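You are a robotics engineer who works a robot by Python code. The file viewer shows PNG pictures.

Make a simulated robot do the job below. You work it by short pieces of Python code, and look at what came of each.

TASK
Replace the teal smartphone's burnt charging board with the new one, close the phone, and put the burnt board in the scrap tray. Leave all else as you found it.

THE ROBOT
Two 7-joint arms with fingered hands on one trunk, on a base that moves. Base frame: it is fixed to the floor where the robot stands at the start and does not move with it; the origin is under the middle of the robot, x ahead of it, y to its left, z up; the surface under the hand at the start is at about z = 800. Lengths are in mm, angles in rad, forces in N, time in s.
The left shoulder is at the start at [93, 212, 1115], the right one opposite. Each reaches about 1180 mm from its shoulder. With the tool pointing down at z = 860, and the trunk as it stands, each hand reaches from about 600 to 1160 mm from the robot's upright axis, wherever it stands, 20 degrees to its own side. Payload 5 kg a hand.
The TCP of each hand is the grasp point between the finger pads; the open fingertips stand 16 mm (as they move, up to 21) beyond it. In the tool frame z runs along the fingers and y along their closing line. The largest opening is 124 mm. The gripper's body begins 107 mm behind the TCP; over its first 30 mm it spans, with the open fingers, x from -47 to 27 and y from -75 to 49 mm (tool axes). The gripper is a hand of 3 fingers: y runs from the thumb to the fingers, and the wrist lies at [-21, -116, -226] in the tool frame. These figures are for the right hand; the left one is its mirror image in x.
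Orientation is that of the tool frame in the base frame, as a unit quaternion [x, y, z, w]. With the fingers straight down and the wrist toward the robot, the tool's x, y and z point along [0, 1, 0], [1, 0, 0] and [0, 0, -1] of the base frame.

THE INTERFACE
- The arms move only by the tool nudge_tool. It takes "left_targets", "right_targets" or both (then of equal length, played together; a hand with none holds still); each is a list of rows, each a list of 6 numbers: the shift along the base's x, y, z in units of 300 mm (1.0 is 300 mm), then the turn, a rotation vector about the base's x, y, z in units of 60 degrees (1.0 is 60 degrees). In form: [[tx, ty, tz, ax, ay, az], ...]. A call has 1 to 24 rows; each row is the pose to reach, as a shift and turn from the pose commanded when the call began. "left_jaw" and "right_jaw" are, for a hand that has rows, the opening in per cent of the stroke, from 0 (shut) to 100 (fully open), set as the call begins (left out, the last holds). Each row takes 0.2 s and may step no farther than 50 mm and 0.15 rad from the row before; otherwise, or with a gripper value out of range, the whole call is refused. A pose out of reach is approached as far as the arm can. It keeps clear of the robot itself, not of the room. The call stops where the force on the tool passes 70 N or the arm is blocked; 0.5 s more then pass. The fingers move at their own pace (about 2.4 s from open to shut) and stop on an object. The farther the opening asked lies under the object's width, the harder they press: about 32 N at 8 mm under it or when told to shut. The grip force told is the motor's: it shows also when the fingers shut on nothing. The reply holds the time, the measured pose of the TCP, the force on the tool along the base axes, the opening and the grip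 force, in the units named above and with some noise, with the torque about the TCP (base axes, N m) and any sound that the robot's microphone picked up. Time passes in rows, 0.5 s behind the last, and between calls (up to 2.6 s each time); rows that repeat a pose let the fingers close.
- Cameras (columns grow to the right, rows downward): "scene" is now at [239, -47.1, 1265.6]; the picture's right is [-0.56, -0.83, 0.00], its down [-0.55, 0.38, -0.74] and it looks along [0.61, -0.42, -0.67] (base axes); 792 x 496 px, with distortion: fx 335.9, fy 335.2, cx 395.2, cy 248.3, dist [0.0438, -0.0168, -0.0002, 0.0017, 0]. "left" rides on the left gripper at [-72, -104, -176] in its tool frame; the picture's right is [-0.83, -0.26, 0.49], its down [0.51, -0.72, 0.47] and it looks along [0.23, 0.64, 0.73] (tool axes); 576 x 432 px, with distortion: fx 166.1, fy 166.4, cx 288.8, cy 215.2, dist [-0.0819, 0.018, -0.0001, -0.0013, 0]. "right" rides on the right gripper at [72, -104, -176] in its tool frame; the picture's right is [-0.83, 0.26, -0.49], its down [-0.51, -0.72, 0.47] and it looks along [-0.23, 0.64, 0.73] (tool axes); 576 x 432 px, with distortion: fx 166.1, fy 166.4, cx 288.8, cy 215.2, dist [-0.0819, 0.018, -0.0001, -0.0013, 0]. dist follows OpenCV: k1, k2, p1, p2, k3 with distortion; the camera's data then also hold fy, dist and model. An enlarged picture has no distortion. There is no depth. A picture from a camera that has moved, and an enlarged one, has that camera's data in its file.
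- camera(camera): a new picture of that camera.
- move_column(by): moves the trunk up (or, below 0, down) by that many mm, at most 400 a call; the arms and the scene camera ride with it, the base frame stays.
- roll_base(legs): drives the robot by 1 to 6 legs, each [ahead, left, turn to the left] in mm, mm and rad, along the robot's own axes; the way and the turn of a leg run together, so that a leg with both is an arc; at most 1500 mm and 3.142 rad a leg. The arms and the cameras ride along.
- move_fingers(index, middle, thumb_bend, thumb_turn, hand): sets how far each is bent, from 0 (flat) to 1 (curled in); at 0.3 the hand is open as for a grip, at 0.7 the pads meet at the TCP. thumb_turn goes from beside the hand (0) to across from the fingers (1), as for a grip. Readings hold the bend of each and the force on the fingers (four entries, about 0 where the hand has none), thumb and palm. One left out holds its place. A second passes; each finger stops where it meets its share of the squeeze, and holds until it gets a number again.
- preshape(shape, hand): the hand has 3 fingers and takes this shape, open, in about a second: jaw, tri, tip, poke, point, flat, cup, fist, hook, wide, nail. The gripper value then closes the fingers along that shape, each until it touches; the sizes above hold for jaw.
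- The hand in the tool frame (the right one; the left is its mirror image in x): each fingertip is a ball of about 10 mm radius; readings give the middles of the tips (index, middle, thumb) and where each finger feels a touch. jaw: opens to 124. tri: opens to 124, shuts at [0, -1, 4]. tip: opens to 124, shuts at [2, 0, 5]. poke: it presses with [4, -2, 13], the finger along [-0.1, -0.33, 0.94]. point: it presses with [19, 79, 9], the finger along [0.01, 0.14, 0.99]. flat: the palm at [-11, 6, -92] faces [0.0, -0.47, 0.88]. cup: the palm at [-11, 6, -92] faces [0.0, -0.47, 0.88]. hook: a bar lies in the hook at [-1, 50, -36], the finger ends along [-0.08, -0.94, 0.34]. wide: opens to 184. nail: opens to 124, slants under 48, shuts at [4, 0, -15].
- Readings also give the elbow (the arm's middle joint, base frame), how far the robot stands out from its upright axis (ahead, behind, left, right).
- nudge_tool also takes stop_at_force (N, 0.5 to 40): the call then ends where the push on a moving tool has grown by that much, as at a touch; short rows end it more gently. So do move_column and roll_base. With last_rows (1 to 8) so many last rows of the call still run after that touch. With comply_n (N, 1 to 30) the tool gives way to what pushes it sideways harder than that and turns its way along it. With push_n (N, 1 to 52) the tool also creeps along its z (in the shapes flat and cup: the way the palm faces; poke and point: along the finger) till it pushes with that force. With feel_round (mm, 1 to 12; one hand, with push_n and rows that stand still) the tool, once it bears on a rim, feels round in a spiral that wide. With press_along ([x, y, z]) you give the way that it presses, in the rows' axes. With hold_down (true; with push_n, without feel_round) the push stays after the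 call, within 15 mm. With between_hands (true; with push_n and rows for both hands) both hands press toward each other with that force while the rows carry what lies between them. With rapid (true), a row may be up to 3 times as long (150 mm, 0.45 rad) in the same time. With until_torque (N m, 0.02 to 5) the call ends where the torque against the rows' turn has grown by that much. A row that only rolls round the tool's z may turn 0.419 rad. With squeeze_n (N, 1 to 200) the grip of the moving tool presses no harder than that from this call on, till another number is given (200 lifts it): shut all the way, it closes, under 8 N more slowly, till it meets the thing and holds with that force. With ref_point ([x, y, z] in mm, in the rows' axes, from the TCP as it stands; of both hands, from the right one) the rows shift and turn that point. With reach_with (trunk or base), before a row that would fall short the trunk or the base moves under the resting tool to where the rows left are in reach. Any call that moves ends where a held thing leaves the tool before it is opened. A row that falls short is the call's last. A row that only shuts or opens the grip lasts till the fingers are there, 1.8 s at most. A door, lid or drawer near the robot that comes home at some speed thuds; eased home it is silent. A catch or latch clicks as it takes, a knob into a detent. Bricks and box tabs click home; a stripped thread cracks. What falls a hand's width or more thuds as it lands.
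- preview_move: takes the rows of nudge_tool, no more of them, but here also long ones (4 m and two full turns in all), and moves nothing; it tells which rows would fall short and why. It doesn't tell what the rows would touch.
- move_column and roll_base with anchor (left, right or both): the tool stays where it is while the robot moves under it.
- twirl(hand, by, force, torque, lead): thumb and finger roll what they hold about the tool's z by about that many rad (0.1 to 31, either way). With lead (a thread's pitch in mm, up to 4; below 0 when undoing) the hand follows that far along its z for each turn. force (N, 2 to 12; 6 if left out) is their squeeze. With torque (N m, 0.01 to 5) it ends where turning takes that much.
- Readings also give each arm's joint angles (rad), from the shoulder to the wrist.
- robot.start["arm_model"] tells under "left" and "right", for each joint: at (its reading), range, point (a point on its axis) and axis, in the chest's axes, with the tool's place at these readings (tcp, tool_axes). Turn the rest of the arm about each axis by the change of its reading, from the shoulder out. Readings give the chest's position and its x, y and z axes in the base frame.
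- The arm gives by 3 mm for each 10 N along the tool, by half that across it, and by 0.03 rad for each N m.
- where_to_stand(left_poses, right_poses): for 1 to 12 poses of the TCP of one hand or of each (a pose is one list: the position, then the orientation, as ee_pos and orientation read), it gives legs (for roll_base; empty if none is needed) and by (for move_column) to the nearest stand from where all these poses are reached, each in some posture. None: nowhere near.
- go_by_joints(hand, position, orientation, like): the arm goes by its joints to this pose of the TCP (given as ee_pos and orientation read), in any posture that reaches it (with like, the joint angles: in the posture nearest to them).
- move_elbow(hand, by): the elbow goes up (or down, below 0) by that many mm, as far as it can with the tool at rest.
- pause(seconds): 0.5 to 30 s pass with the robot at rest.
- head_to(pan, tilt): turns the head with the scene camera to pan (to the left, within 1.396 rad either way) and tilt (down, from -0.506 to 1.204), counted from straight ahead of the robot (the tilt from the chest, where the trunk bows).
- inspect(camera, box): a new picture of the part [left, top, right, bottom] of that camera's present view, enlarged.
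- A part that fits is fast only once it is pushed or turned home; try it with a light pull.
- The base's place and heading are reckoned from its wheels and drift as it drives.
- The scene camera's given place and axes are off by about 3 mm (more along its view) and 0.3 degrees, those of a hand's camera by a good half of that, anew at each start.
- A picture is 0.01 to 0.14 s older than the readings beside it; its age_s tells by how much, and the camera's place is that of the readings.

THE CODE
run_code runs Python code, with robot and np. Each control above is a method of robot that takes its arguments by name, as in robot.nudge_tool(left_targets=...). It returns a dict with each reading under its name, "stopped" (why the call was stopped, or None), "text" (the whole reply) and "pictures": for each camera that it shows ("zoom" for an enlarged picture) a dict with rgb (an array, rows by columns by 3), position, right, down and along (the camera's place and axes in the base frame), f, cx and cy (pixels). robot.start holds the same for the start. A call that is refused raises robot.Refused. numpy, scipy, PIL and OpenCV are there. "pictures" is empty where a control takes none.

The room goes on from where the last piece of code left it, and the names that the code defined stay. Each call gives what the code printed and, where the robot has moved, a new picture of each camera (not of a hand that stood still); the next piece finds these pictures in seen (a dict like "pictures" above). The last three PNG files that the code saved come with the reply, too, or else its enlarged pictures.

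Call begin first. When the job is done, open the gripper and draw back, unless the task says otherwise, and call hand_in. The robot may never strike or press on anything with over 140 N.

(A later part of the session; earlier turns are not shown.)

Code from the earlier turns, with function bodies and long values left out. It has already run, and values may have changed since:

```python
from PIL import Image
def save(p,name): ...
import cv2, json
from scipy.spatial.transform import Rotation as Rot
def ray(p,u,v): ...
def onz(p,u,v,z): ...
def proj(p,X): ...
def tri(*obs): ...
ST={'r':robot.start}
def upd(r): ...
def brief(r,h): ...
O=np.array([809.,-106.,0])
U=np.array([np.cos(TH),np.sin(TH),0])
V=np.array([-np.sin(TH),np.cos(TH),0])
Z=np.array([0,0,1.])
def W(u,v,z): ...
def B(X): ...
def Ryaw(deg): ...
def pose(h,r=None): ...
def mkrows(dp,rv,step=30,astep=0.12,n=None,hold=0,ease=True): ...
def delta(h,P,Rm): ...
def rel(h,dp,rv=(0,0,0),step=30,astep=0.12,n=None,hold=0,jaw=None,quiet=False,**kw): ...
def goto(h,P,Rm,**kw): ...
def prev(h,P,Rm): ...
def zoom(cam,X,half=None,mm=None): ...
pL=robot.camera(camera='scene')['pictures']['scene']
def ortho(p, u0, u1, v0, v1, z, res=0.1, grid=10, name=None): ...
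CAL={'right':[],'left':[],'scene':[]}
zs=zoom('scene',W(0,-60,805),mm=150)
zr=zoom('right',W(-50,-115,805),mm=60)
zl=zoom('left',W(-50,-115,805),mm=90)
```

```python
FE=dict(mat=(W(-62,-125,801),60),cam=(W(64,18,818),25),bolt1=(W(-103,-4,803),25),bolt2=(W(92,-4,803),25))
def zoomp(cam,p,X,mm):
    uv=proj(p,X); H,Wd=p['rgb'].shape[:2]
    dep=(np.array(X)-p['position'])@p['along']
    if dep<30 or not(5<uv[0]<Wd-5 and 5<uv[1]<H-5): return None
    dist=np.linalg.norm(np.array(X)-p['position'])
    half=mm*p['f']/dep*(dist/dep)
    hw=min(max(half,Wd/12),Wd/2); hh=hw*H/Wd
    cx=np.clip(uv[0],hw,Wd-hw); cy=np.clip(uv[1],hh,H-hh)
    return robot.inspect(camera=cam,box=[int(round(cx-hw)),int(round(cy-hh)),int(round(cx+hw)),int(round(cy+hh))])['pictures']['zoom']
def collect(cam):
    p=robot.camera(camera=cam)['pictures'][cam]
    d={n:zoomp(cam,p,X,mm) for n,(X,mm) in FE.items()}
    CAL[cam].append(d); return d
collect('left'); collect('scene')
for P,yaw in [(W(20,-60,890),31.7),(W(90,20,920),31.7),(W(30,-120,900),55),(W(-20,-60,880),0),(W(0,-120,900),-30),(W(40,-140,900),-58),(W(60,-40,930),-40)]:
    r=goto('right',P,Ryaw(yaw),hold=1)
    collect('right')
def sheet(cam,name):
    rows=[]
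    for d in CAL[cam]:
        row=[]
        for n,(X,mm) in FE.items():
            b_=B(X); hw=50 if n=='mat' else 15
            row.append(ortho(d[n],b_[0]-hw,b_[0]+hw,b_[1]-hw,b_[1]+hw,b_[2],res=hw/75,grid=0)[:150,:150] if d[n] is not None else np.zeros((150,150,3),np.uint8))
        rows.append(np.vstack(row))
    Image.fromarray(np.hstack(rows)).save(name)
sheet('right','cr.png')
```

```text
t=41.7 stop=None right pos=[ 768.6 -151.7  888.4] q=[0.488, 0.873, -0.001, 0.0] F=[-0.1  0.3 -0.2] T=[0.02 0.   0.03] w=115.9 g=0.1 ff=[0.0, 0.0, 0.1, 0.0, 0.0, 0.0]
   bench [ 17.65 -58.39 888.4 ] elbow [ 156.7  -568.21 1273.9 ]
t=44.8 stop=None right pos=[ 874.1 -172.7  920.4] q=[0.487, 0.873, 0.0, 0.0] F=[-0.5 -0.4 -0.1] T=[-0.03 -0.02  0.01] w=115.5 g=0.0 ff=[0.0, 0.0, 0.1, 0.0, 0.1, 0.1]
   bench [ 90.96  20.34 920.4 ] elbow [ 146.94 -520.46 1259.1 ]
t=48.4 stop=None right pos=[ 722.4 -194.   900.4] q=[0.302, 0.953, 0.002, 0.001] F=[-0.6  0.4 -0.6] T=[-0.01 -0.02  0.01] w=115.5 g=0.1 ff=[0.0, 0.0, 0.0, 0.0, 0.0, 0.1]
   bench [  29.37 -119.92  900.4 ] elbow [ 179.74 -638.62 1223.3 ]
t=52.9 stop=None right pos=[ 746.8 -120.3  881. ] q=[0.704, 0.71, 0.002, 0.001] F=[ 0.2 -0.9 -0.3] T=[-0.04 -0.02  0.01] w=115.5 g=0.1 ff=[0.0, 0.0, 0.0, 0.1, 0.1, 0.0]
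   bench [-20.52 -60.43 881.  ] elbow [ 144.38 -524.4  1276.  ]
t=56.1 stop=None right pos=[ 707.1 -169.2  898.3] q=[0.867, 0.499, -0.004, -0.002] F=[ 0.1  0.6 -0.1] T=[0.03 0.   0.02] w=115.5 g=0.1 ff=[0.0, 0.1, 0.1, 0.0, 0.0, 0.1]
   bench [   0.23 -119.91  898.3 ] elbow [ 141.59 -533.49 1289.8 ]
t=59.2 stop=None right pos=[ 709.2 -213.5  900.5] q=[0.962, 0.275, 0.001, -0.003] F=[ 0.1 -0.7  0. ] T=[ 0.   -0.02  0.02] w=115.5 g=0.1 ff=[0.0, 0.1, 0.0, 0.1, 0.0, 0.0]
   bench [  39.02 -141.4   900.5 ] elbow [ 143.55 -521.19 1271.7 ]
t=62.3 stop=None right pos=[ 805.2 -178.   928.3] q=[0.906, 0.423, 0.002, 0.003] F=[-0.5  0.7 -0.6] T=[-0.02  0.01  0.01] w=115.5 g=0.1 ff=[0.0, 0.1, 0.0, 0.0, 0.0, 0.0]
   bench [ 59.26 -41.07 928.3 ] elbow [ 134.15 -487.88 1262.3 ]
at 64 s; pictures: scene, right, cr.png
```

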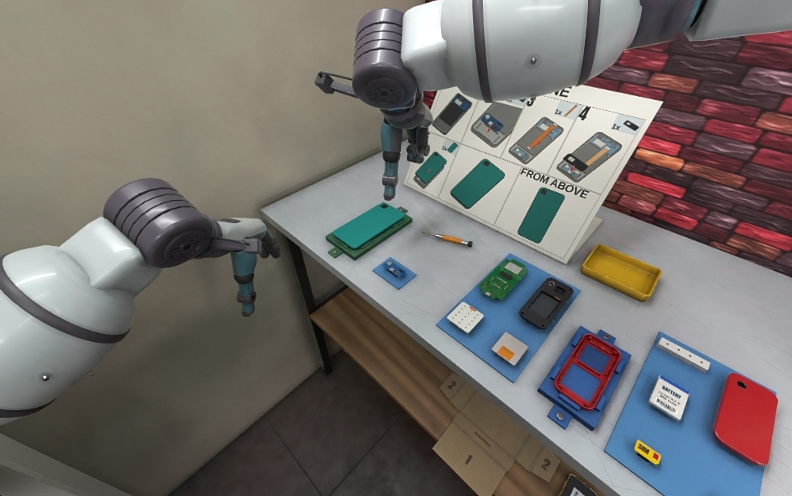

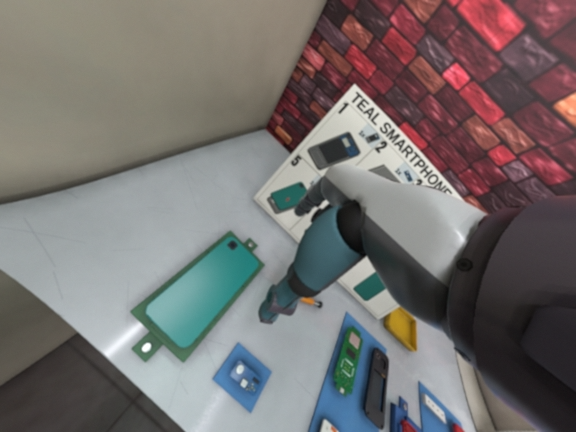

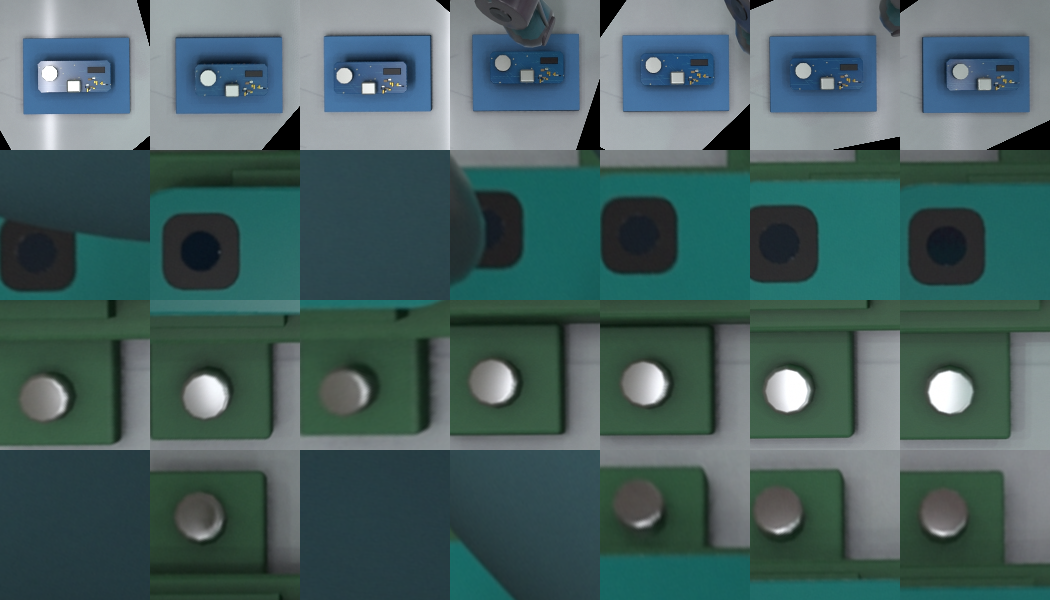

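```python
FE['cam']=(W(63,23,820),25); FE['bolt1']=(W(-104,0,803),25); FE['bolt2']=(W(93,0,803),25)
r=goto('right',W(0,-300,980),Ryaw(10))
r=goto('left',W(-240,60,900),Ryaw(-15)); collect('left')
for P,yaw in [(W(-120,60,890),-15),(W(-20,60,890),-30),(W(0,20,900),-58),(W(-40,0,900),10),(W(-100,20,890),-50)]:
    r=goto('left',P,Ryaw(yaw),hold=1)
    collect('left')
sheet('left','cl.png')
```

```text
t=68.5 stop=None right pos=[ 558.6 -264.2  981.6] q=[0.642, 0.767, -0.001, 0.0] F=[-0.5  0.1 -0.2] T=[-0.02  0.05  0.  ] w=115.5 g=0.2 ff=[0.1, 0.1, 0.0, 0.0, 0.0, 0.0]
   bench [   3.02 -296.17  981.6 ] elbow [ 162.12 -814.63 1181.9 ]
t=69.9 stop=None left pos=[732.5 128.6 901.6] q=[0.793, 0.609, -0.003, -0.001] F=[ 0.4  0.2 -1. ] T=[ 0.01  0.   -0.01] w=123.6 g=0.0 ff=[0.1, 0.0, 0.0, 0.0, 0.0, 0.0]
   bench [-239.8    58.19  901.6 ] elbow [-732.03  -11.45  924.2 ]
t=72.8 stop=stopped in row 4 (left hand): the arm was blocked; the commanded pose is now the measured one left pos=[763.1  82.  895. ] q=[0.793, 0.61, -0.004, -0.005] F=[-0.6  0.  -0.1] T=[0.02 0.01 0.02] w=123.6 g=0.1 ff=[0.0, 0.0, 0.0, 0.1, 0.0, 0.1]
   bench [-184.07   59.74  895.  ] elbow [-676.55   -2.69  921.1 ]
t=75.3 stop=stopped in row 2 (left hand): the arm was blocked (forearm on something outside); the commanded pose is now the measured one left pos=[766.3  77.6 893.9] q=[0.794, 0.608, -0.004, -0.004] F=[ 0.  -0.9  0.6] T=[ 0.    0.01 -0.02] w=123.7 g=0.1 ff=[0.1, 0.0, 0.1, 0.0, 0.0, 0.1]
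   bench [-178.65   60.15  893.9 ] elbow [-668.65   -7.22  917.9 ]
t=78.7 stop=stopped in row 3 (left hand): the arm was blocked; the commanded pose is now the measured one left pos=[774.3  57.8 893.8] q=[0.823, 0.568, -0.004, -0.004] F=[-0.2  1.  -0.2] T=[-0.03 -0.02  0.04] w=123.7 g=0.0 ff=[0.0, 0.0, 0.1, 0.0, 0.0, 0.0]
   bench [-157.6    56.55  893.8 ] elbow [-636.59  -17.74  893.1 ]
t=82.2 stop=None left pos=[787.2 -71.3 898.5] q=[0.642, 0.767, 0.001, -0.004] F=[-0.2  0.5 -0.7] T=[ 0.02 -0.02 -0.01] w=123.7 g=0.1 ff=[0.0, 0.0, 0.0, 0.0, 0.1, 0.1]
   bench [-40.98  -0.31 898.5 ] elbow [-481.58  -42.13  906.5 ]
t=86.0 stop=None left pos=[775.6 -10.3 889.6] q=[0.94, 0.341, -0.002, 0.001] F=[-0.6 -0.5  0.3] T=[ 0.    0.01 -0.01] w=123.7 g=0.0 ff=[0.0, 0.1, 0.1, 0.0, 0.0, 0.0]
   bench [-98.97  21.87 889.6 ] elbow [-605.34  -13.76  905.6 ]
at 88 s; hardest press of base, trunk or arm so far: 36 N; pictures: scene, right, left, cl.png
```

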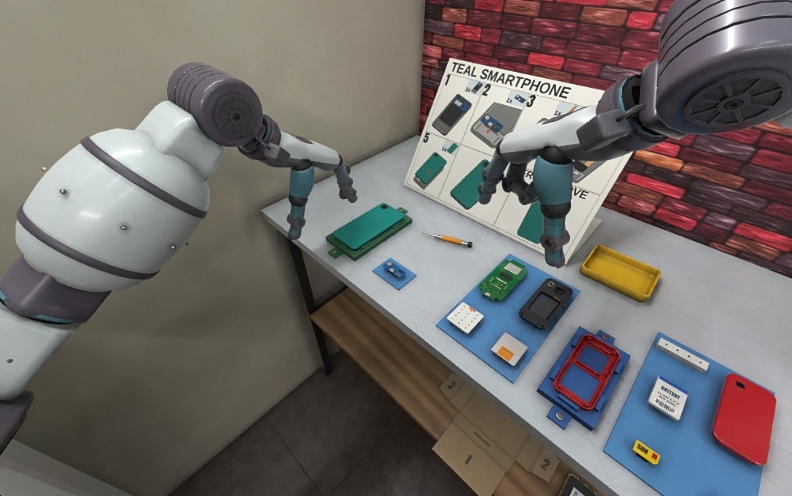

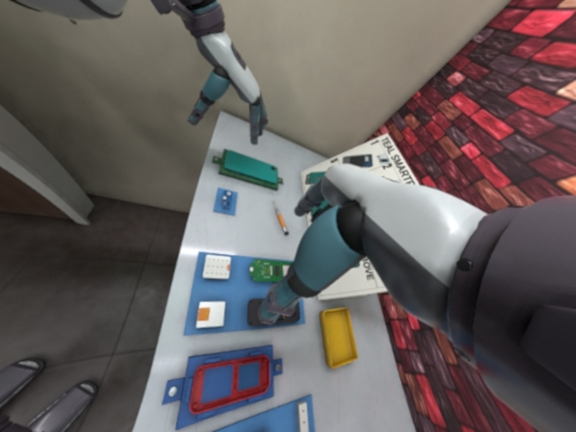

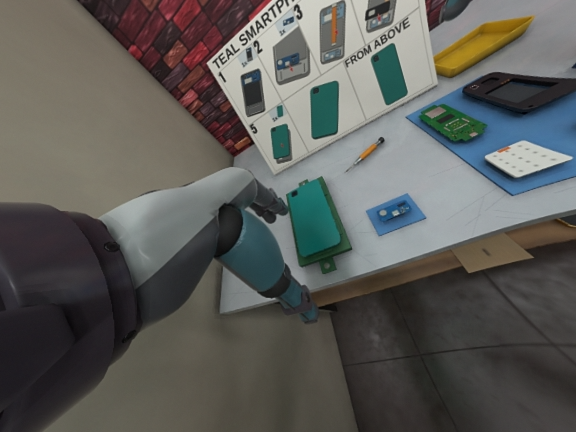

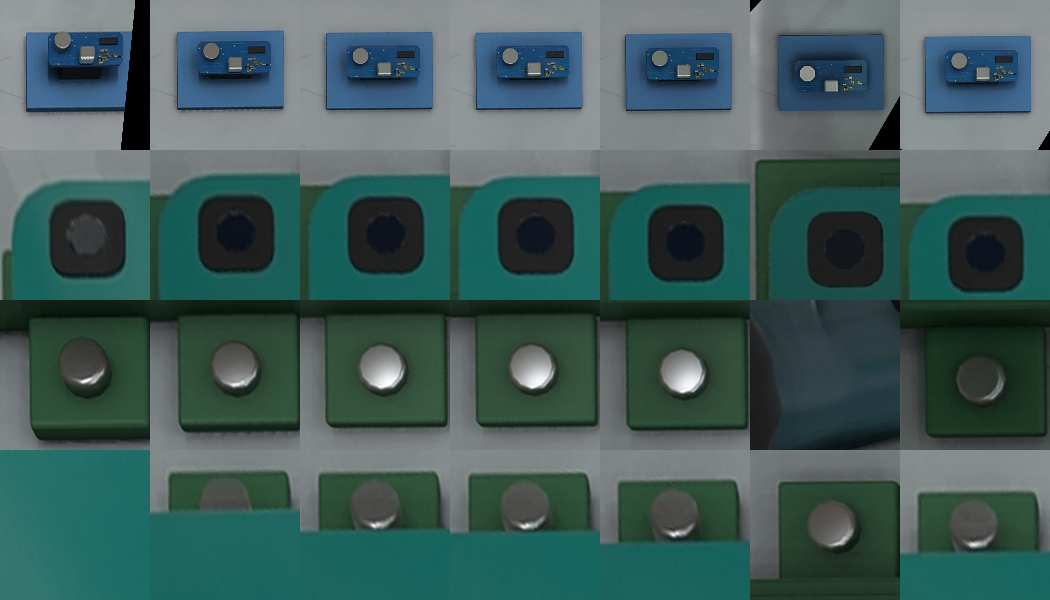

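```python
_rel=rel
def rel(h,dp,rv=(0,0,0),ok=False,**kw):
    r=_rel(h,dp,rv,**kw)
    if r['stopped'] and not ok and 'stop_at_force' not in kw: raise RuntimeError(r['stopped'])
    return r
for n,uv in dict(frame_foot=(330,488),wall_foot=(420,434),wall_foot2=(335,431),door_foot=(200,478),door_foot2=(310,481),leg=(500,450)).items(): print(n,B(onz(pL,*uv,0)))
r=upd(robot.head_to(pan=0.75,tilt=0.55)); pL2=robot.camera(camera='scene')['pictures']['scene']; save(pL2,'lookL.png')
r=upd(robot.head_to(pan=-0.25,tilt=0.75))
print(B(r['left_elbow']), r['left_joint angles'])
```

```text
frame_foot [-665.17   65.96    0.  ]
wall_foot [-368.5   249.84    0.  ]
wall_foot2 [-684.39  246.29    0.  ]
door_foot [-1103.26    77.92     0.  ]
door_foot2 [-735.49   82.9     0.  ]
leg [-86.35 209.93   0.  ]
[-606.73   -9.73  906.2 ] [1.621, 0.463, -0.808, 1.777, 1.049, -1.457, 0.112]
at 94 s; hardest press of base, trunk or arm so far: 36 N; pictures: scene, lookL.png
```

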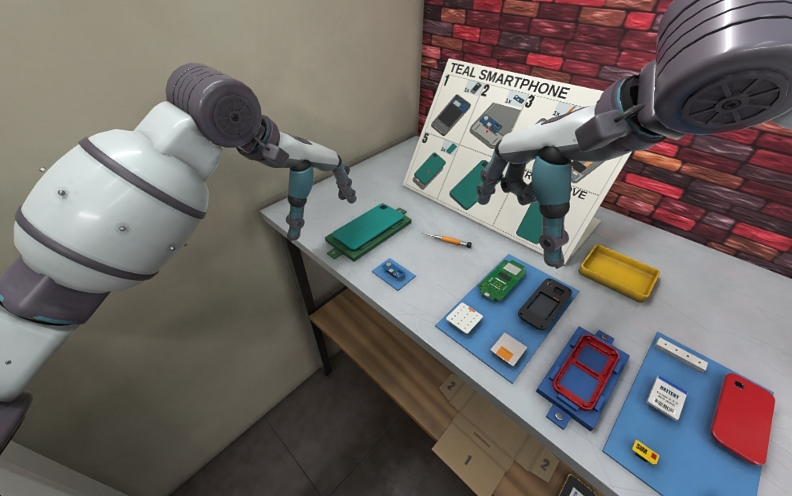

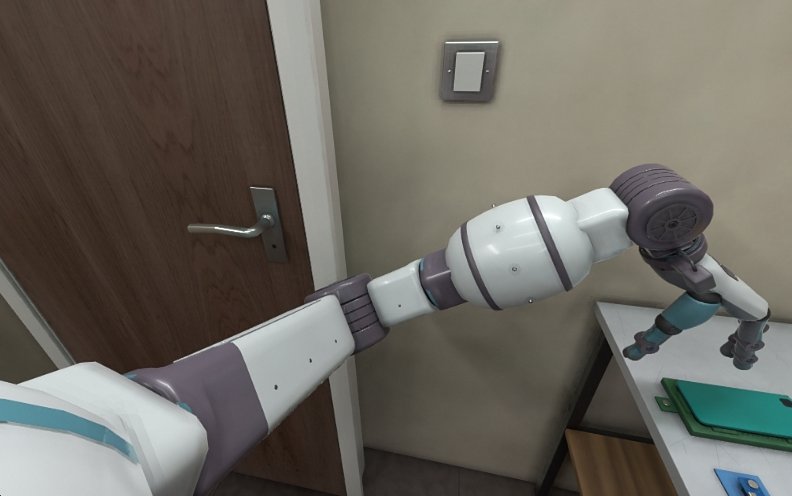

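```python
print(ST['r']['robot x, y, heading'])
from scipy import ndimage as ndi
from scipy.optimize import least_squares
def detect(p,n):
    X,mm=FE[n]; b_=B(X); hw=50 if n=='mat' else 15; res=hw/300
    im=ortho(p,b_[0]-hw,b_[0]+hw,b_[1]-hw,b_[1]+hw,b_[2],res=res,grid=0).astype(float)
    im=cv2.GaussianBlur(im,(0,0),1.5); R_,G_,B_=im[...,0],im[...,1],im[...,2]
    if n=='mat': m=(B_-R_)/(B_+R_+20)>0.2; A=(3400,3900)
    elif n=='cam': m=((G_-R_)<0.5*np.percentile(G_-R_,80)); A=(190,250)
    else: m=((G_-(R_+B_)/2)/(G_+10)<0.16); A=(60,110)
    m=ndi.binary_fill_holes(ndi.binary_opening(m,iterations=2)); L,k=ndi.label(m)
    best=None
    for i in range(1,k+1):
        mm_=L==i; a=mm_.sum()*res*res
        if A[0]<a<A[1] and not(mm_[0].any() or mm_[-1].any() or mm_[:,0].any() or mm_[:,-1].any()):
            if n=='mat':
                pts=np.argwhere(mm_)[:,::-1].astype(np.float32); (xx,yy),wh,an=cv2.minAreaRect(pts)
            else: yy,xx=ndi.center_of_mass(mm_)
            best=(W(b_[0]+hw-yy*res,b_[1]+hw-xx*res,b_[2]),a)
    return best
OBS=[]
for cam in ['right','left']:
    for i,d in enumerate(CAL[cam]):
        for n in FE:
            if d[n] is None: continue
            q=detect(d[n],n)
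            if q is None: continue
            p=d[n]; v=q[0]-p['position']; Rc=np.array([p['right'],p['down'],p['along']]).T
            dc=Rc.T@v; OBS.append((cam,i,n,np.array(p['position']),Rc,dc/np.linalg.norm(dc),q[1]))
            print(cam,i,n,B(q[0]),round(q[1]))
names=list(FE)
def resid(x,OBS):
    out=[]
    for cam,i,n,o,Rc,dc,a in OBS:
        k=0 if cam=='right' else 6
        o2=o+Rc@x[k:k+3]; d=Rc@Rot.from_rotvec(x[k+3:k+6]/1000).apply(dc)
        X=x[12+3*names.index(n):][:3]; e=X-o2; out+=list((e-d*(e@d))/0.3)
    out+=list(x[0:3]/1.7)+list(x[3:6]/3)+list(x[6:9]/1.7)+list(x[9:12]/3)
    return np.array(out)
x0=np.r_[np.zeros(12),np.concatenate([FE[n][0] for n in names])]
s=least_squares(resid,x0,args=(OBS,),loss='soft_l1'); x=s.x
print(x[:6],x[6:12]); [print(n,B(x[12+3*i:][:3])) for i,n in enumerate(names)]
rr=resid(x,OBS)[:-12].reshape(-1,3)*0.3
print([ (o[0][0],o[1],o[2],round(float(np.linalg.norm(e)),2)) for o,e in zip(OBS,rr)])
cov=np.linalg.inv(s.jac.T@s.jac); print(np.sqrt(np.diag(cov)))
d=-120*V
r=upd(robot.roll_base(legs=[[float(d[0]),float(d[1]),0]])); brief(r,'left'); print(r['robot x, y, heading'],B(r['left_elbow']),B(r['right_elbow']))
```

```text
[3.0, 0.1, -0.001]
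right 0 mat [ -62.3 -125.7  801. ] 3571
right 0 bolt1 [-107.61    2.28  803.  ] 79
right 1 mat [ -61.85 -127.37  801.  ] 3607
right 1 cam [ 58.5   22.14 820.  ] 218
right 1 bolt1 [-107.02    0.03  803.  ] 80
right 1 bolt2 [ 93.67   1.19 803.  ] 80
right 2 mat [ -60.7  -126.54  801.  ] 3619
right 2 bolt1 [-106.26    2.01  803.  ] 80
right 3 mat [ -59.9  -125.29  801.  ] 3442
right 3 bolt1 [-104.37    2.52  803.  ] 79
right 4 mat [ -60.42 -125.26  801.  ] 3593
right 4 cam [ 60.58  24.29 820.  ] 218
right 4 bolt1 [-104.68    2.17  803.  ] 78
right 4 bolt2 [ 95.97   3.31 803.  ] 83
right 5 mat [ -60.98 -123.4   801.  ] 3592
right 5 cam [ 59.37  26.45 820.  ] 218
right 5 bolt1 [-106.12    3.6   803.  ] 78
right 5 bolt2 [ 94.84   5.48 803.  ] 80
right 6 mat [ -61.38 -125.3   801.  ] 3607
right 6 cam [ 58.92  23.55 820.  ] 217
right 6 bolt1 [-106.28    1.39  803.  ] 80
right 6 bolt2 [ 94.41   2.41 803.  ] 80
left 0 mat [ -59.44 -127.69  801.  ] 3496
left 0 cam [ 60.45  20.6  820.  ] 219
left 0 bolt1 [-101.69   -1.53  803.  ] 76
left 1 mat [ -58.51 -128.33  801.  ] 3681
left 1 cam [ 61.35  20.88 820.  ] 218
left 1 bolt1 [-102.15   -1.82  803.  ] 75
left 2 mat [ -58.96 -127.61  801.  ] 3628
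left 2 cam [ 61.13  20.92 820.  ] 218
left 2 bolt1 [-102.54   -1.2   803.  ] 75
left 2 bolt2 [ 96.8    0.04 803.  ] 80
left 3 mat [ -58.86 -127.4   801.  ] 3616
left 3 cam [ 60.94  20.92 820.  ] 218
left 3 bolt1 [-102.46   -1.29  803.  ] 75
left 3 bolt2 [ 96.57   0.06 803.  ] 80
left 4 mat [ -59.68 -127.13  801.  ] 3594
left 4 cam [ 59.51  20.93 820.  ] 215
left 4 bolt1 [-103.42   -1.34  803.  ] 73
left 4 bolt2 [ 94.92   0.25 803.  ] 81
left 5 mat [ -60.14 -128.72  801.  ] 3533
left 5 cam [ 58.19  19.05 820.  ] 212
left 5 bolt2 [ 93.15  -1.29 803.  ] 76
left 6 mat [ -61.37 -126.68  801.  ] 3579
left 6 cam [ 57.32  20.94 820.  ] 213
left 6 bolt1 [-104.97   -1.1   803.  ] 73
left 6 bolt2 [ 92.77   0.41 803.  ] 79
[1.19 0.78 2.33 1.92 0.77 0.69] [-1.58 -3.71  0.24 -2.19 -2.68  6.53]
mat [ -59.05 -125.05  803.3 ]
cam [ 59.42  21.97 823.24]
bolt1 [-102.9    -0.04  807.86]
bolt2 [ 93.85   1.27 807.03]
[('r', 0, 'mat', 1.48), ('r', 0, 'bolt1', 1.64), ('r', 1, 'mat', 0.13), ('r', 1, 'cam', 0.33), ('r', 1, 'bolt1', 0.34), ('r', 1, 'bolt2', 0.32), ('r', 2, 'mat', 0.55), ('r', 2, 'bolt1', 0.64), ('r', 3, 'mat', 0.75), ('r', 3, 'bolt1', 0.38), ('r', 4, 'mat', 0.69), ('r', 4, 'cam', 0.77), ('r', 4, 'bolt1', 0.95), ('r', 4, 'bolt2', 0.86), ('r', 5, 'mat', 0.62), ('r', 5, 'cam', 1.09), ('r', 5, 'bolt1', 0.45), ('r', 5, 'bolt2', 1.05), ('r', 6, 'mat', 0.19), ('r', 6, 'cam', 0.08), ('r', 6, 'bolt1', 0.16), ('r', 6, 'bolt2', 0.24), ('l', 0, 'mat', 0.43), ('l', 0, 'cam', 1.28), ('l', 0, 'bolt1', 0.76), ('l', 1, 'mat', 0.6), ('l', 1, 'cam', 0.12), ('l', 1, 'bolt1', 0.1), ('l', 2, 'mat', 0.44), ('l', 2, 'cam', 0.58), ('l', 2, 'bolt1', 0.82), ('l', 2, 'bolt2', 0.36), ('l', 3, 'mat', 0.67), ('l', 3, 'cam', 0.5), ('l', 3, 'bolt1', 0.81), ('l', 3, 'bolt2', 0.29), ('l', 4, 'mat', 0.54), ('l', 4,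 'cam', 0.35), ('l', 4, 'bolt1', 0.5), ('l', 4, 'bolt2', 0.56), ('l', 5, 'mat', 1.49), ('l', 5, 'cam', 1.38), ('l', 5, 'bolt2', 1.48), ('l', 6, 'mat', 0.33), ('l', 6, 'cam', 0.52), ('l', 6, 'bolt1', 0.29), ('l', 6, 'bolt2', 0.61)]
[1.03 1.   1.33 1.96 2.24 1.62 1.12 1.08 1.26 2.27 2.27 1.47 0.22 0.24 1.74 0.34 0.28 1.81 0.27 0.22 1.76 0.36 0.35 1.86]
t=98.0 stop=None left pos=[675.5 -74.7 889.8] q=[0.939, 0.344, -0.003, 0.002] F=[ 0.1 -0.1  0.4] T=[-0.01  0.06 -0.02] w=123.7 g=0.0 ff=[0.0, 0.0, 0.0, 0.0, 0.0, 0.0]
[-103.9, -63.9, 0.001] [-600.84 -133.02  906.6 ] [ 167.87 -932.07 1187.4 ]
at 98 s; hardest press of base, trunk or arm so far: 36 N; pictures: scene, right, left
```

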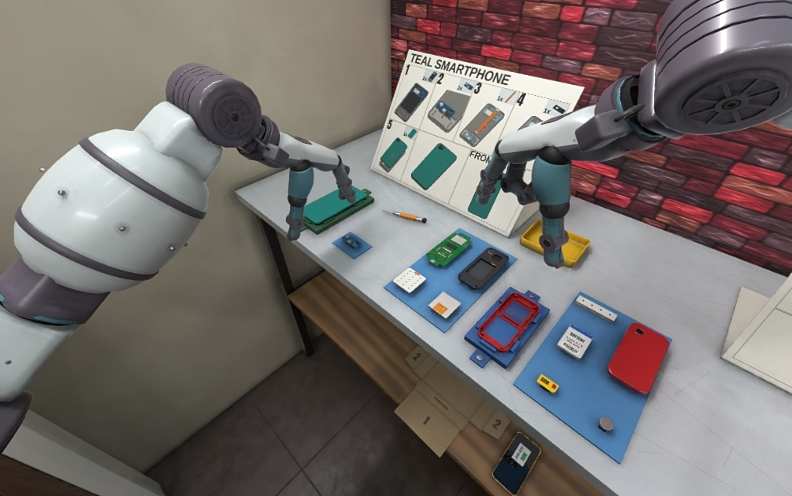

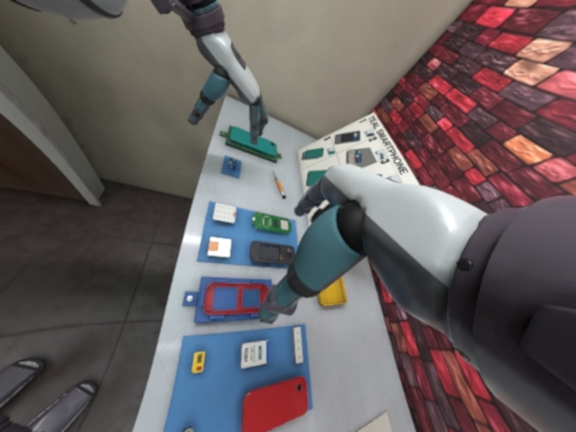

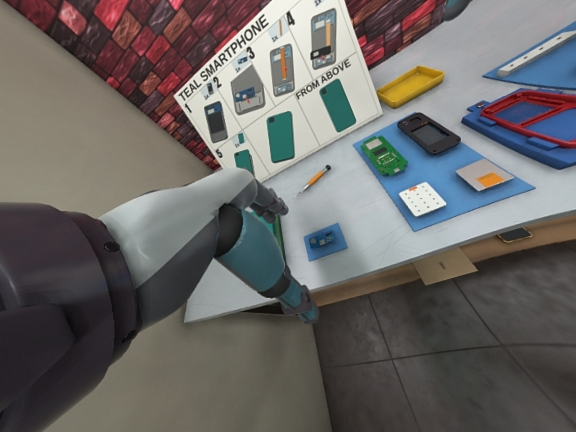

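```python
HE={'right':x[:6].copy(),'left':x[6:12].copy()}
LM0={n:B(x[12+3*i:][:3]) for i,n in enumerate(names)}
def fix(p,cam):
    if cam not in HE or p is None: return p
    q=dict(p); Rc=np.array([p['right'],p['down'],p['along']]).T
    q['position']=np.array(p['position'])+Rc@HE[cam][:3]
    R2=Rc@Rot.from_rotvec(HE[cam][3:]/1000).as_matrix(); q['right'],q['down'],q['along']=R2.T
    return q
r=goto('left',W(-215,-20,890),Ryaw(-15),jaw=0,step=20)
r=goto('left',W(-215,50,800),Ryaw(-15),step=15)
```

```text
t=102.3 stop=None left pos=[678.8  66.5 889.6] q=[0.793, 0.609, -0.002, -0.002] F=[-0.2 -0.1 -1. ] T=[-0.02  0.   -0.03] w=68.9 g=0.1 ff=[0.1, 0.0, 0.1, 0.1, 0.0, 0.0]
   bench [-215.18  -20.13  889.6 ] elbow [-699.89 -136.02  903.5 ]
t=104.6 stop=None left pos=[738.4 102.3 800.9] q=[0.794, 0.608, -0.001, 0.002] F=[-0.7  0.5  0.4] T=[ 0.03  0.04 -0.01] w=0.0 g=3.0 ff=[0.1, 0.0, 0.0, 0.1, 0.0, 0.1]
   bench [-214.32   49.39  800.9 ] elbow [-706.41 -152.09  876.8 ]
at 105 s; hardest press of base, trunk or arm so far: 36 N; pictures: scene, left
```

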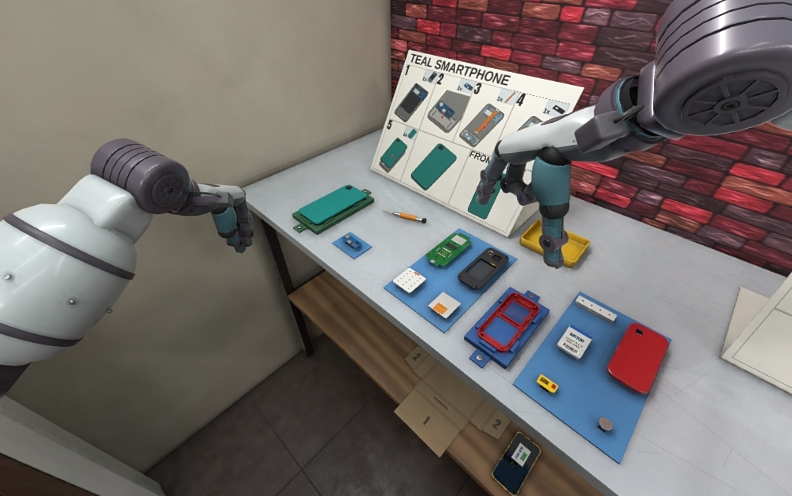

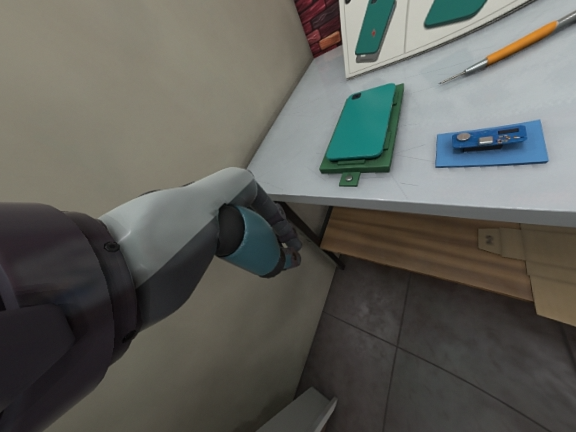

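```python
r=goto('left',W(-210,115,765),Ryaw(-15),step=10)
print('cam',B(r['pictures']['left']['position']))
r=goto('right',W(-20,-100,930),Ryaw(31.7))
r=goto('right',W(-40,0,865),Ryaw(31.7),step=20)
def zoom(cam,X,mm=40):
    p=robot.camera(camera=cam)['pictures'][cam]
    return fix(zoomp(cam,p,X,mm),cam)
out=[]
for j in [70,38,15]:
    r=rel('right',[0,0,0],n=6,jaw=j); print(r['right_fingertips'],r['right_bend'])
    z=zoom('left',W(-40,0,865),mm=45); out.append(z)
```

```text
t=108.8 stop=None left pos=[796.3 134.6 763.2] q=[0.794, 0.608, 0.001, -0.002] F=[ 0.2 -0.7  0.1] T=[ 0.02  0.04 -0.01] w=0.0 g=31.9 ff=[0.0, 0.1, 0.0, 0.0, 0.0, 0.0]
   bench [-211.38  115.62  763.2 ] elbow [-687.29 -144.74  879.5 ]
Traceback (most recent call last):
  File "code15", line 3, in <module>
    print('cam',B(r['pictures']['left']['position']))
                  ~~~~~~~~~~~~~^^^^^^^^
KeyError: 'left'
at 109 s; hardest press of base, trunk or arm so far: 36 N; pictures: scene, left
```

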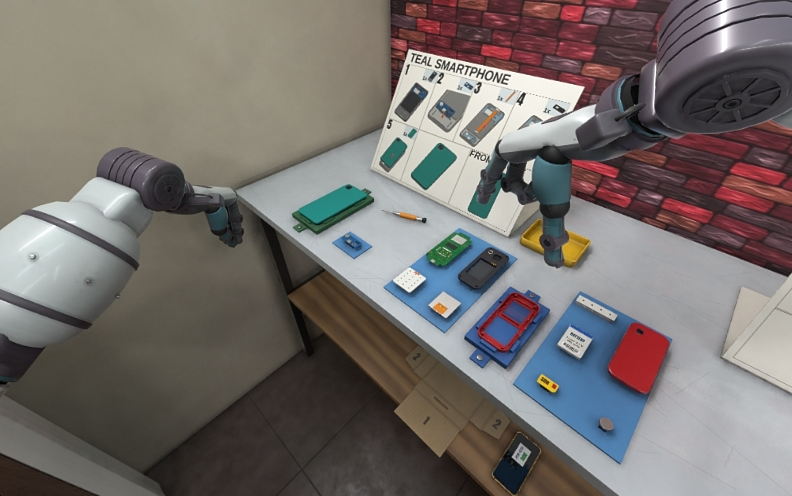

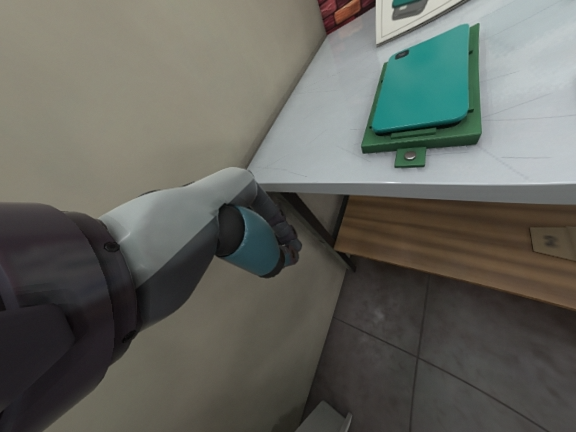

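```python
CAMOFF={'left':np.array([-72,-104,-176.]),'right':np.array([72,-104,-176.])}
def hbox(P,Rm,xr=(-37,37),yr=(-65,55),zr=(-159,15)):
    return np.array([B(P+Rm@np.array([a,b_,c])) for a in xr for b_ in yr for c in zr])
def Rp(yaw,pitch,roll=0): return Rot.from_rotvec(U*np.deg2rad(roll)).as_matrix()@Rot.from_rotvec(-V*np.deg2rad(pitch)).as_matrix()@Ryaw(yaw)
Rm=Rp(-25,10,8); C=W(-275,-15,935); P=C-Rm@CAMOFF['left']; print(B(P)); print(hbox(P,Rm))
r=goto('left',P,Rm,step=10)
r=goto('right',W(-20,-100,930),Ryaw(31.7))
r=goto('right',W(-40,0,865),Ryaw(31.7),step=20)
def zoom(cam,X,mm=40):
    p=robot.camera(camera=cam)['pictures'][cam]
    return fix(zoomp(cam,p,X,mm),cam)
out=[]
for j in [70,38,15]:
    r=rel('right',[0,0,0],n=6,jaw=j); print(r['right_fingertips'],r['right_bend'])
    z=zoom('left',W(-40,0,865),mm=45); out.append(z)
```

```text
[-197.76  124.11  787.83]
[[-258.87   37.18  927.77]
 [-228.66   61.03  758.08]
 [-160.1   100.    954.19]
 [-129.88  123.84  784.5 ]
 [-298.88   99.41  929.39]
 [-268.67  123.26  759.71]
 [-200.11  162.23  955.81]
 [-169.89  186.07  786.12]]
t=112.2 stop=None left pos=[808.8 125.8 788.5] q=[0.841, 0.528, 0.071, 0.09] F=[-0.6 -0.4 -0.5] T=[-0.06 -0.03 -0.02] w=0.0 g=32.0 ff=[0.1, 0.1, 0.0, 0.0, 0.1, 0.0]
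   bench [-197.32  121.63  788.5 ] elbow [-721.03 -158.46  867.5 ]
t=115.5 stop=None right pos=[ 711.7 -140.   929.1] q=[0.486, 0.874, -0.002, -0.001] F=[ 0.5 -1.   0.1] T=[-0.03  0.03  0.04] w=115.5 g=0.0 ff=[0.0, 0.0, 0.0, 0.0, 0.0, 0.1]
   bench [ -22.2  -100.65  929.1 ] elbow [ 147.49 -622.7  1247.5 ]
t=118.4 stop=None right pos=[776.7 -84.5 875.1] q=[0.485, 0.874, 0.002, 0.002] F=[-0.1  0.4 -1. ] T=[ 0.    0.04 -0.01] w=115.5 g=0.0 ff=[0.1, 0.0, 0.1, 0.0, 0.1, 0.0]
   bench [-35.27 -16.18 875.1 ] elbow [ 136.36 -553.18 1114.8 ]
t=121.2 stop=None right pos=[777.  -84.1 874.6] q=[0.485, 0.874, 0.003, 0.001] F=[ 0.3  0.3 -0.2] T=[ 0.    0.03 -0.03] w=84.4 g=0.0 ff=[0.0, 0.0, 0.0, 0.0, 0.0, 0.1]
   bench [-35.45 -15.72 874.6 ] elbow [ 133.74 -551.33 1110.6 ]
[[0.4, 53.2, 5.0], [-12.9, -3.2, -57.1], [-0.5, -55.1, 3.7]] [0.42, 0.93, 0.43, 0.99]
t=123.3 stop=None right pos=[777.1 -85.3 874.6] q=[0.485, 0.874, 0.003, 0.001] F=[-0.1  0.6  0.3] T=[-0.01 -0.01  0.  ] w=48.2 g=0.1 ff=[0.0, 0.0, 0.0, 0.0, 0.1, 0.0]
   bench [-34.37 -16.26 874.6 ] elbow [ 133.74 -551.33 1110.6 ]
[[3.4, 34.5, -13.1], [-12.9, -3.2, -57.1], [2.5, -34.3, -17.9]] [0.64, 0.93, 0.44, 1.0]
t=126.0 stop=None right pos=[777.1 -85.3 874.7] q=[0.485, 0.874, 0.003, 0.001] F=[-0.5  0.2  0.1] T=[0.04 0.   0.01] w=19.0 g=0.0 ff=[0.0, 0.0, 0.1, 0.0, 0.0, 0.0]
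   bench [-34.37 -16.26 874.7 ] elbow [ 133.74 -551.33 1110.6 ]
[[5.7, 20.0, -15.4], [-12.9, -3.2, -57.1], [2.7, -20.3, -16.3]] [0.72, 0.93, 0.5, 1.0]
at 126 s; hardest press of base, trunk or arm so far: 36 N; pictures: scene, right, left, 156_zoom.png, 159_zoom.png, 162_zoom.png
```

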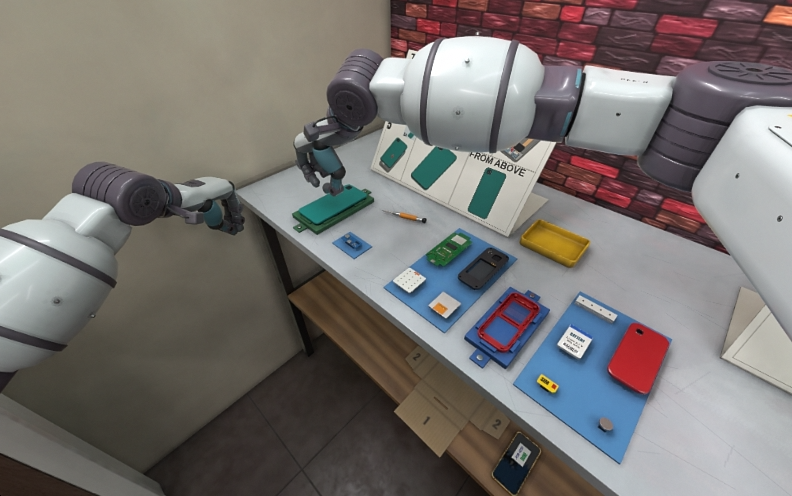

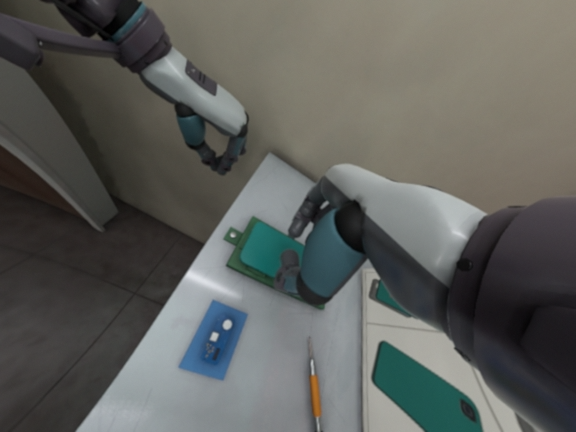

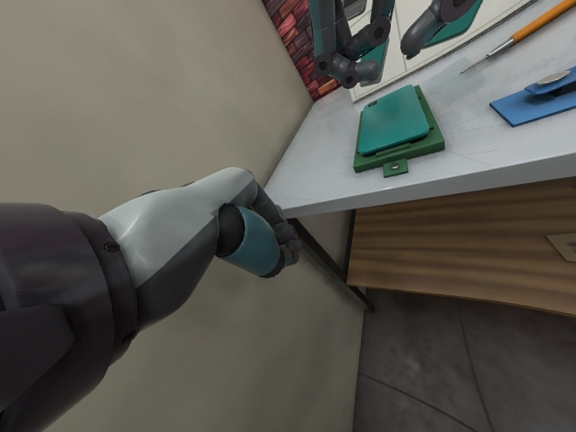

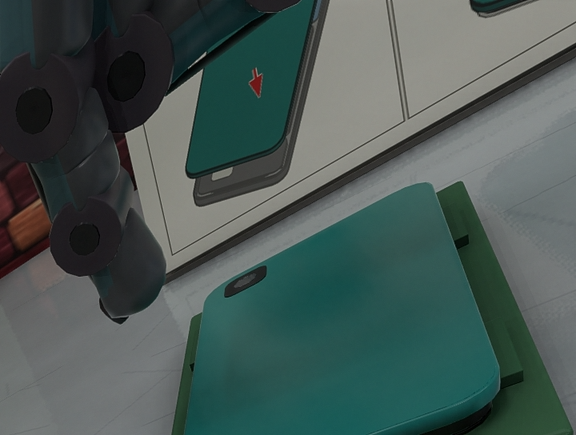

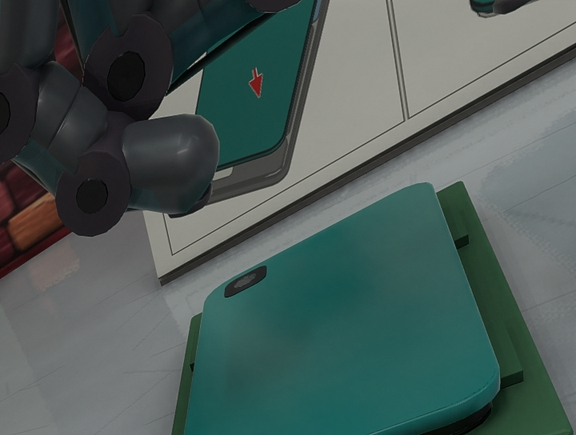

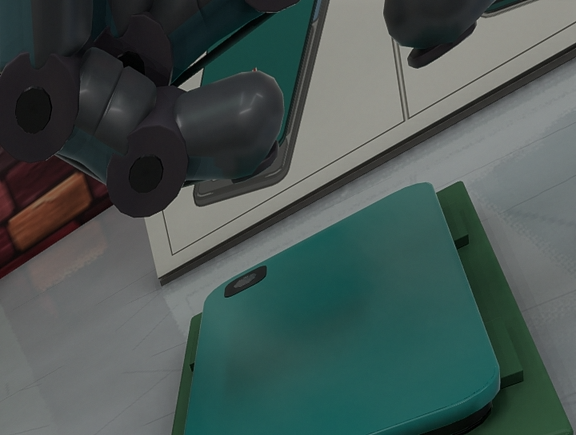

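```python
print(ST['r']['text'])
print(robot.preview_move(right_targets=[[0,0,0,0,0,0]])['text'])
prev('right',W(-40,0,865),Ryaw(31.7))
prev('right',W(0,0,825),Ryaw(31.7))
prev('right',W(0,140,825),Ryaw(31.7))
```

```text
time: 126.0
left_ee_pos: [809.3, 125.5, 788.6]
left_orientation: [0.841, 0.529, 0.071, 0.091]
left_wrist_force: [0.9, 0.3, -0.8]
left_mean force: [0.12, -0.03, 0.06]
left_ft_torque: [-0.03, -0.03, -0.01]
left_gripper_width: 0.0
left_grasp_force: 31.9
left_shape: jaw
left_bend: [0.71, 0.72, 0.72, 1.0]
left_finger forces: [0.0, 0.1, 0.0, 0.0, 0.0, 0.0]
left_fingertips: [[-7.3, 5.1, 5.6], [14.3, 1.9, 3.3], [0.3, -5.1, 2.5]]
left_joint angles: [1.431, 0.668, -0.716, 1.599, 0.841, -1.005, 0.157]
left_elbow: [294.9, 425.1, 869.5]
right_ee_pos: [777.1, -85.3, 874.7]
right_orientation: [0.485, 0.874, 0.003, 0.001]
right_wrist_force: [-0.5, 0.2, 0.1]
right_mean force: [-0.07, -0.03, 0.18]
right_ft_torque: [0.04, 0.0, 0.01]
right_gripper_width: 19.0
right_grasp_force: 0.0
right_shape: nail
right_bend: [0.72, 0.93, 0.5, 1.0]
right_finger forces: [0.0, 0.0, 0.1, 0.0, 0.0, 0.0]
right_fingertips: [[5.7, 20.0, -15.4], [-12.9, -3.2, -57.1], [2.7, -20.3, -16.3]]
right_joint angles: [-0.976, 2.559, 1.548, 1.557, 1.258, -0.956, 0.518]
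right_elbow: [410.2, -509.5, 1110.6]
right joints allow a turn about the tool's z of: [0.0, -0.175]
trunk travel left (down, up): [-306.0, 257.0]
robot x, y, heading: [-104.0, -64.0, 0.001]
stands out: [964.0, 293.0, 587.0, 526.0]
chest position: [-23.9, -65.8, 1127.8]
chest axes: [[0.8224, -0.0002, -0.569], [0.0002, 1.0, 0.0], [0.569, -0.0001, 0.8224]]
head pan, tilt: [-0.251, 0.749]
hardest press of base, trunk or arm so far: 36 N
stops so far: 3
every row is in reach
right fingertips at the last pose, as now bent (base frame): [[791.0, -71.0, 890.0], [780.0, -99.0, 932.0], [758.0, -94.0, 892.0]]
right hand would fall short: row 1 (row 1: joint 2 at its end (1 is at the shoulder); short by 18.0 mm and 0.0 rad; another posture of the arm reaches the last pose; with reach_with the robot looks for a place from which the rows are in reach)
right fingertips at the last pose, as now bent (base frame): [[803.0, -58.0, 880.0], [791.0, -86.0, 922.0], [769.0, -81.0, 882.0]]
right hand would fall short: row 1, 2 (row 1: joint 2 at its end (1 is at the shoulder); short by 10.0 mm and 0.0 rad; another posture of the arm reaches the last pose; with reach_with the robot looks for a place from which the rows are in reach)
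right fingertips at the last pose, as now bent (base frame): [[824.0, -92.0, 840.0], [812.0, -120.0, 882.0], [790.0, -115.0, 842.0]]
right hand would fall short: row 1, 2, 3, 4, 5 (row 1: joint 2 at its end (1 is at the shoulder); short by 32.0 mm and 0.0 rad; another posture of the arm reaches the last pose; with reach_with the robot looks for a place from which the rows are in reach)
right fingertips at the last pose, as now bent (base frame): [[943.0, -18.0, 840.0], [932.0, -46.0, 882.0], [910.0, -41.0, 842.0]]
at 126 s; hardest press of base, trunk or arm so far: 36 N; pictures: scene
```

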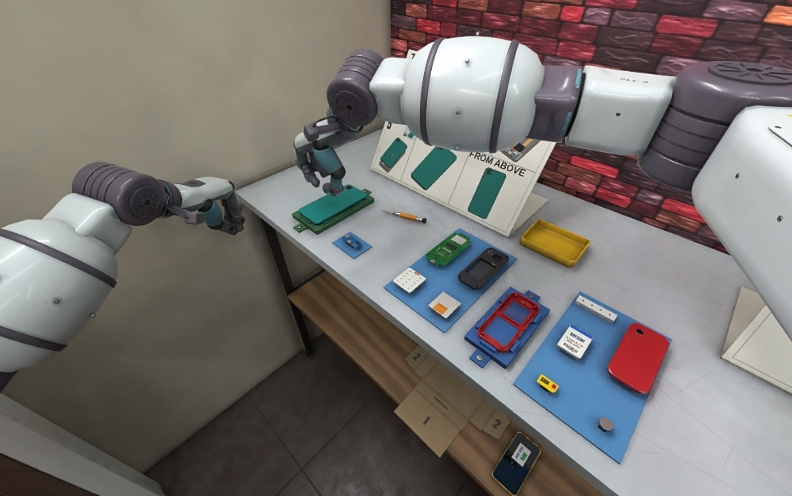

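```python
AM=robot.start['arm_model']
def fk(h,q,r=None):
    r=r or ST['r']; m=AM[h]; R=np.eye(3); t=np.zeros(3); pts=[]
    for i in range(7):
        a=np.array(m['axis'][i]); p=np.array(m['point'][i]); pts.append(R@p+t)
        Ri=Rot.from_rotvec(a/np.linalg.norm(a)*(q[i]-m['at'][i])).as_matrix()
        t=R@(p-Ri@p)+t; R=R@Ri
    C=np.array(r['chest axes']).T; c=np.array(r['chest position'])
    return C@(R@np.array(m['tcp'])+t)+c, C@R@np.array(m['tool_axes']).T, np.array([C@p+c for p in pts])
def ik(h,P,Rm,q0,ez=None):
    lo,hi=np.array(AM[h]['range']).T
    def f(q):
        p,R,pts=fk(h,q); e=list(p-P)+list(300*Rot.from_matrix(R@Rm.T).as_rotvec())+list(0.5*(q-q0))
        if ez is not None: e.append(0.2*(pts[3][2]-ez))
        return e
    s=least_squares(f,np.clip(q0,lo+1e-3,hi-1e-3),bounds=(lo,hi)); return s.x,np.linalg.norm(s.fun[:6])
q=np.array(ST['r']['right_joint angles']); print(fk('right',q)[0],fk('right',q)[2])
qa=np.array([2.17,0.58,-1.59,1.557,1.258,-0.956,0.518])
for P in [W(-40,0,865),W(-20,-200,950),W(-20,-400,1000)]:
  for ez in [900,1000,1100,1200]:
    q2,e=ik('right',P,Ryaw(31.7),qa,ez); print(B(P),ez,q2,round(e,1),B(fk('right',q2)[2][3]))
for ez in [900,1000,1100,1200]:
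    q2,e=ik('right',W(-20,-400,1000),Ryaw(0),qa,ez); print(ez,q2,round(e,1),B(fk('right',q2)[2][3]))
    q2,e=ik('right',W(-20,-400,1000),Ryaw(0),q,ez); print('  cur',q2,round(e,1),B(fk('right',q2)[2][3]))
```

```text
[777.24 -85.78 873.35] [[  -7.48 -193.8  1116.42]
 [  -7.49 -277.5  1116.42]
 [ 112.4  -356.54 1115.13]
 [ 411.68 -510.93 1111.14]
 [ 520.76 -414.2  1106.81]
 [ 689.36 -165.91 1098.23]
 [ 717.61 -148.27 1054.51]]
[-40.  -0. 865.] 900 [ 1.63  0.34 -0.75  1.51  0.8  -1.43  0.21] 0.0 [  45.89 -510.65  900.06]
[-40.  -0. 865.] 1000 [ 1.87  0.5  -1.17  1.51  1.05 -1.2   0.39] 0.0 [ 107.05 -530.96 1000.02]
[-40.  -0. 865.] 1100 [ 2.14  0.54 -1.57  1.51  1.24 -0.97  0.51] 0.0 [ 125.92 -534.54 1100.  ]
[-40.  -0. 865.] 1200 [ 2.4   0.5  -1.97  1.51  1.44 -0.72  0.59] 0.0 [ 111.48 -524.96 1199.98]
[ -20. -200.  950.] 900 [ 1.52  0.63 -0.57  2.02  1.   -1.67  0.34] 0.0 [ 120.55 -641.79  900.05]
[ -20. -200.  950.] 1000 [ 1.77  0.83 -0.92  2.02  1.15 -1.42  0.48] 0.0 [ 171.6  -685.35 1000.03]
[ -20. -200.  950.] 1100 [ 2.1   0.93 -1.34  2.02  1.27 -1.18  0.57] 0.0 [ 190.43 -709.37 1100.01]
[ -20. -200.  950.] 1200 [ 2.47  0.93 -1.8   2.02  1.37 -0.95  0.64] 0.0 [ 184.66 -718.46 1199.99]
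[ -20. -400. 1000.] 900 [ 1.31  0.87 -0.16  2.39  1.29 -1.82  0.42] 0.0 [ 145.09 -779.93  900.04]
[ -20. -400. 1000.] 1000 [ 1.46  1.14 -0.43  2.39  1.39 -1.53  0.49] 0.0 [ 177.12 -854.36 1000.04]
[ -20. -400. 1000.] 1100 [ 1.93  1.32 -1.    2.39  1.46 -1.28  0.53] 0.0 [ 182.26 -900.35 1100.04]
[ -20. -400. 1000.] 1200 [ 2.91  1.33 -2.07  2.39  1.53 -1.04  0.55] 0.0 [ 167.86 -925.62 1199.94]
900 [ 1.44  0.89 -0.35  2.48  1.05 -2.01  0.98] 3.0 [ 159.3  -762.54  932.09]
  cur [-1.15  1.94  2.11  2.48  1.2  -1.63  1.18] 2.6 [ 192.6  -844.21 1097.41]
1000 [ 1.59  1.05 -0.56  2.48  1.13 -1.85  1.08] 0.0 [ 182.02 -802.41 1000.04]
  cur [-1.15  1.93  2.11  2.48  1.21 -1.62  1.18] 1.3 [ 192.28 -846.8  1097.85]
1100 [ 2.    1.22 -1.04  2.48  1.21 -1.61  1.18] 0.0 [ 191.94 -850.02 1100.03]
  cur [-1.14  1.92  2.1   2.48  1.21 -1.61  1.18] 0.0 [ 191.93 -850.02 1100.03]
1200 [ 2.7   1.25 -1.81  2.48  1.26 -1.38  1.26] 0.0 [ 179.68 -879.83 1199.97]
  cur [-0.44  1.89  1.33  2.48  1.26 -1.38  1.26] 0.0 [ 179.68 -879.83 1199.97]
at 126 s; hardest press of base, trunk or arm so far: 36 N; pictures: none, as the robot has not moved
```

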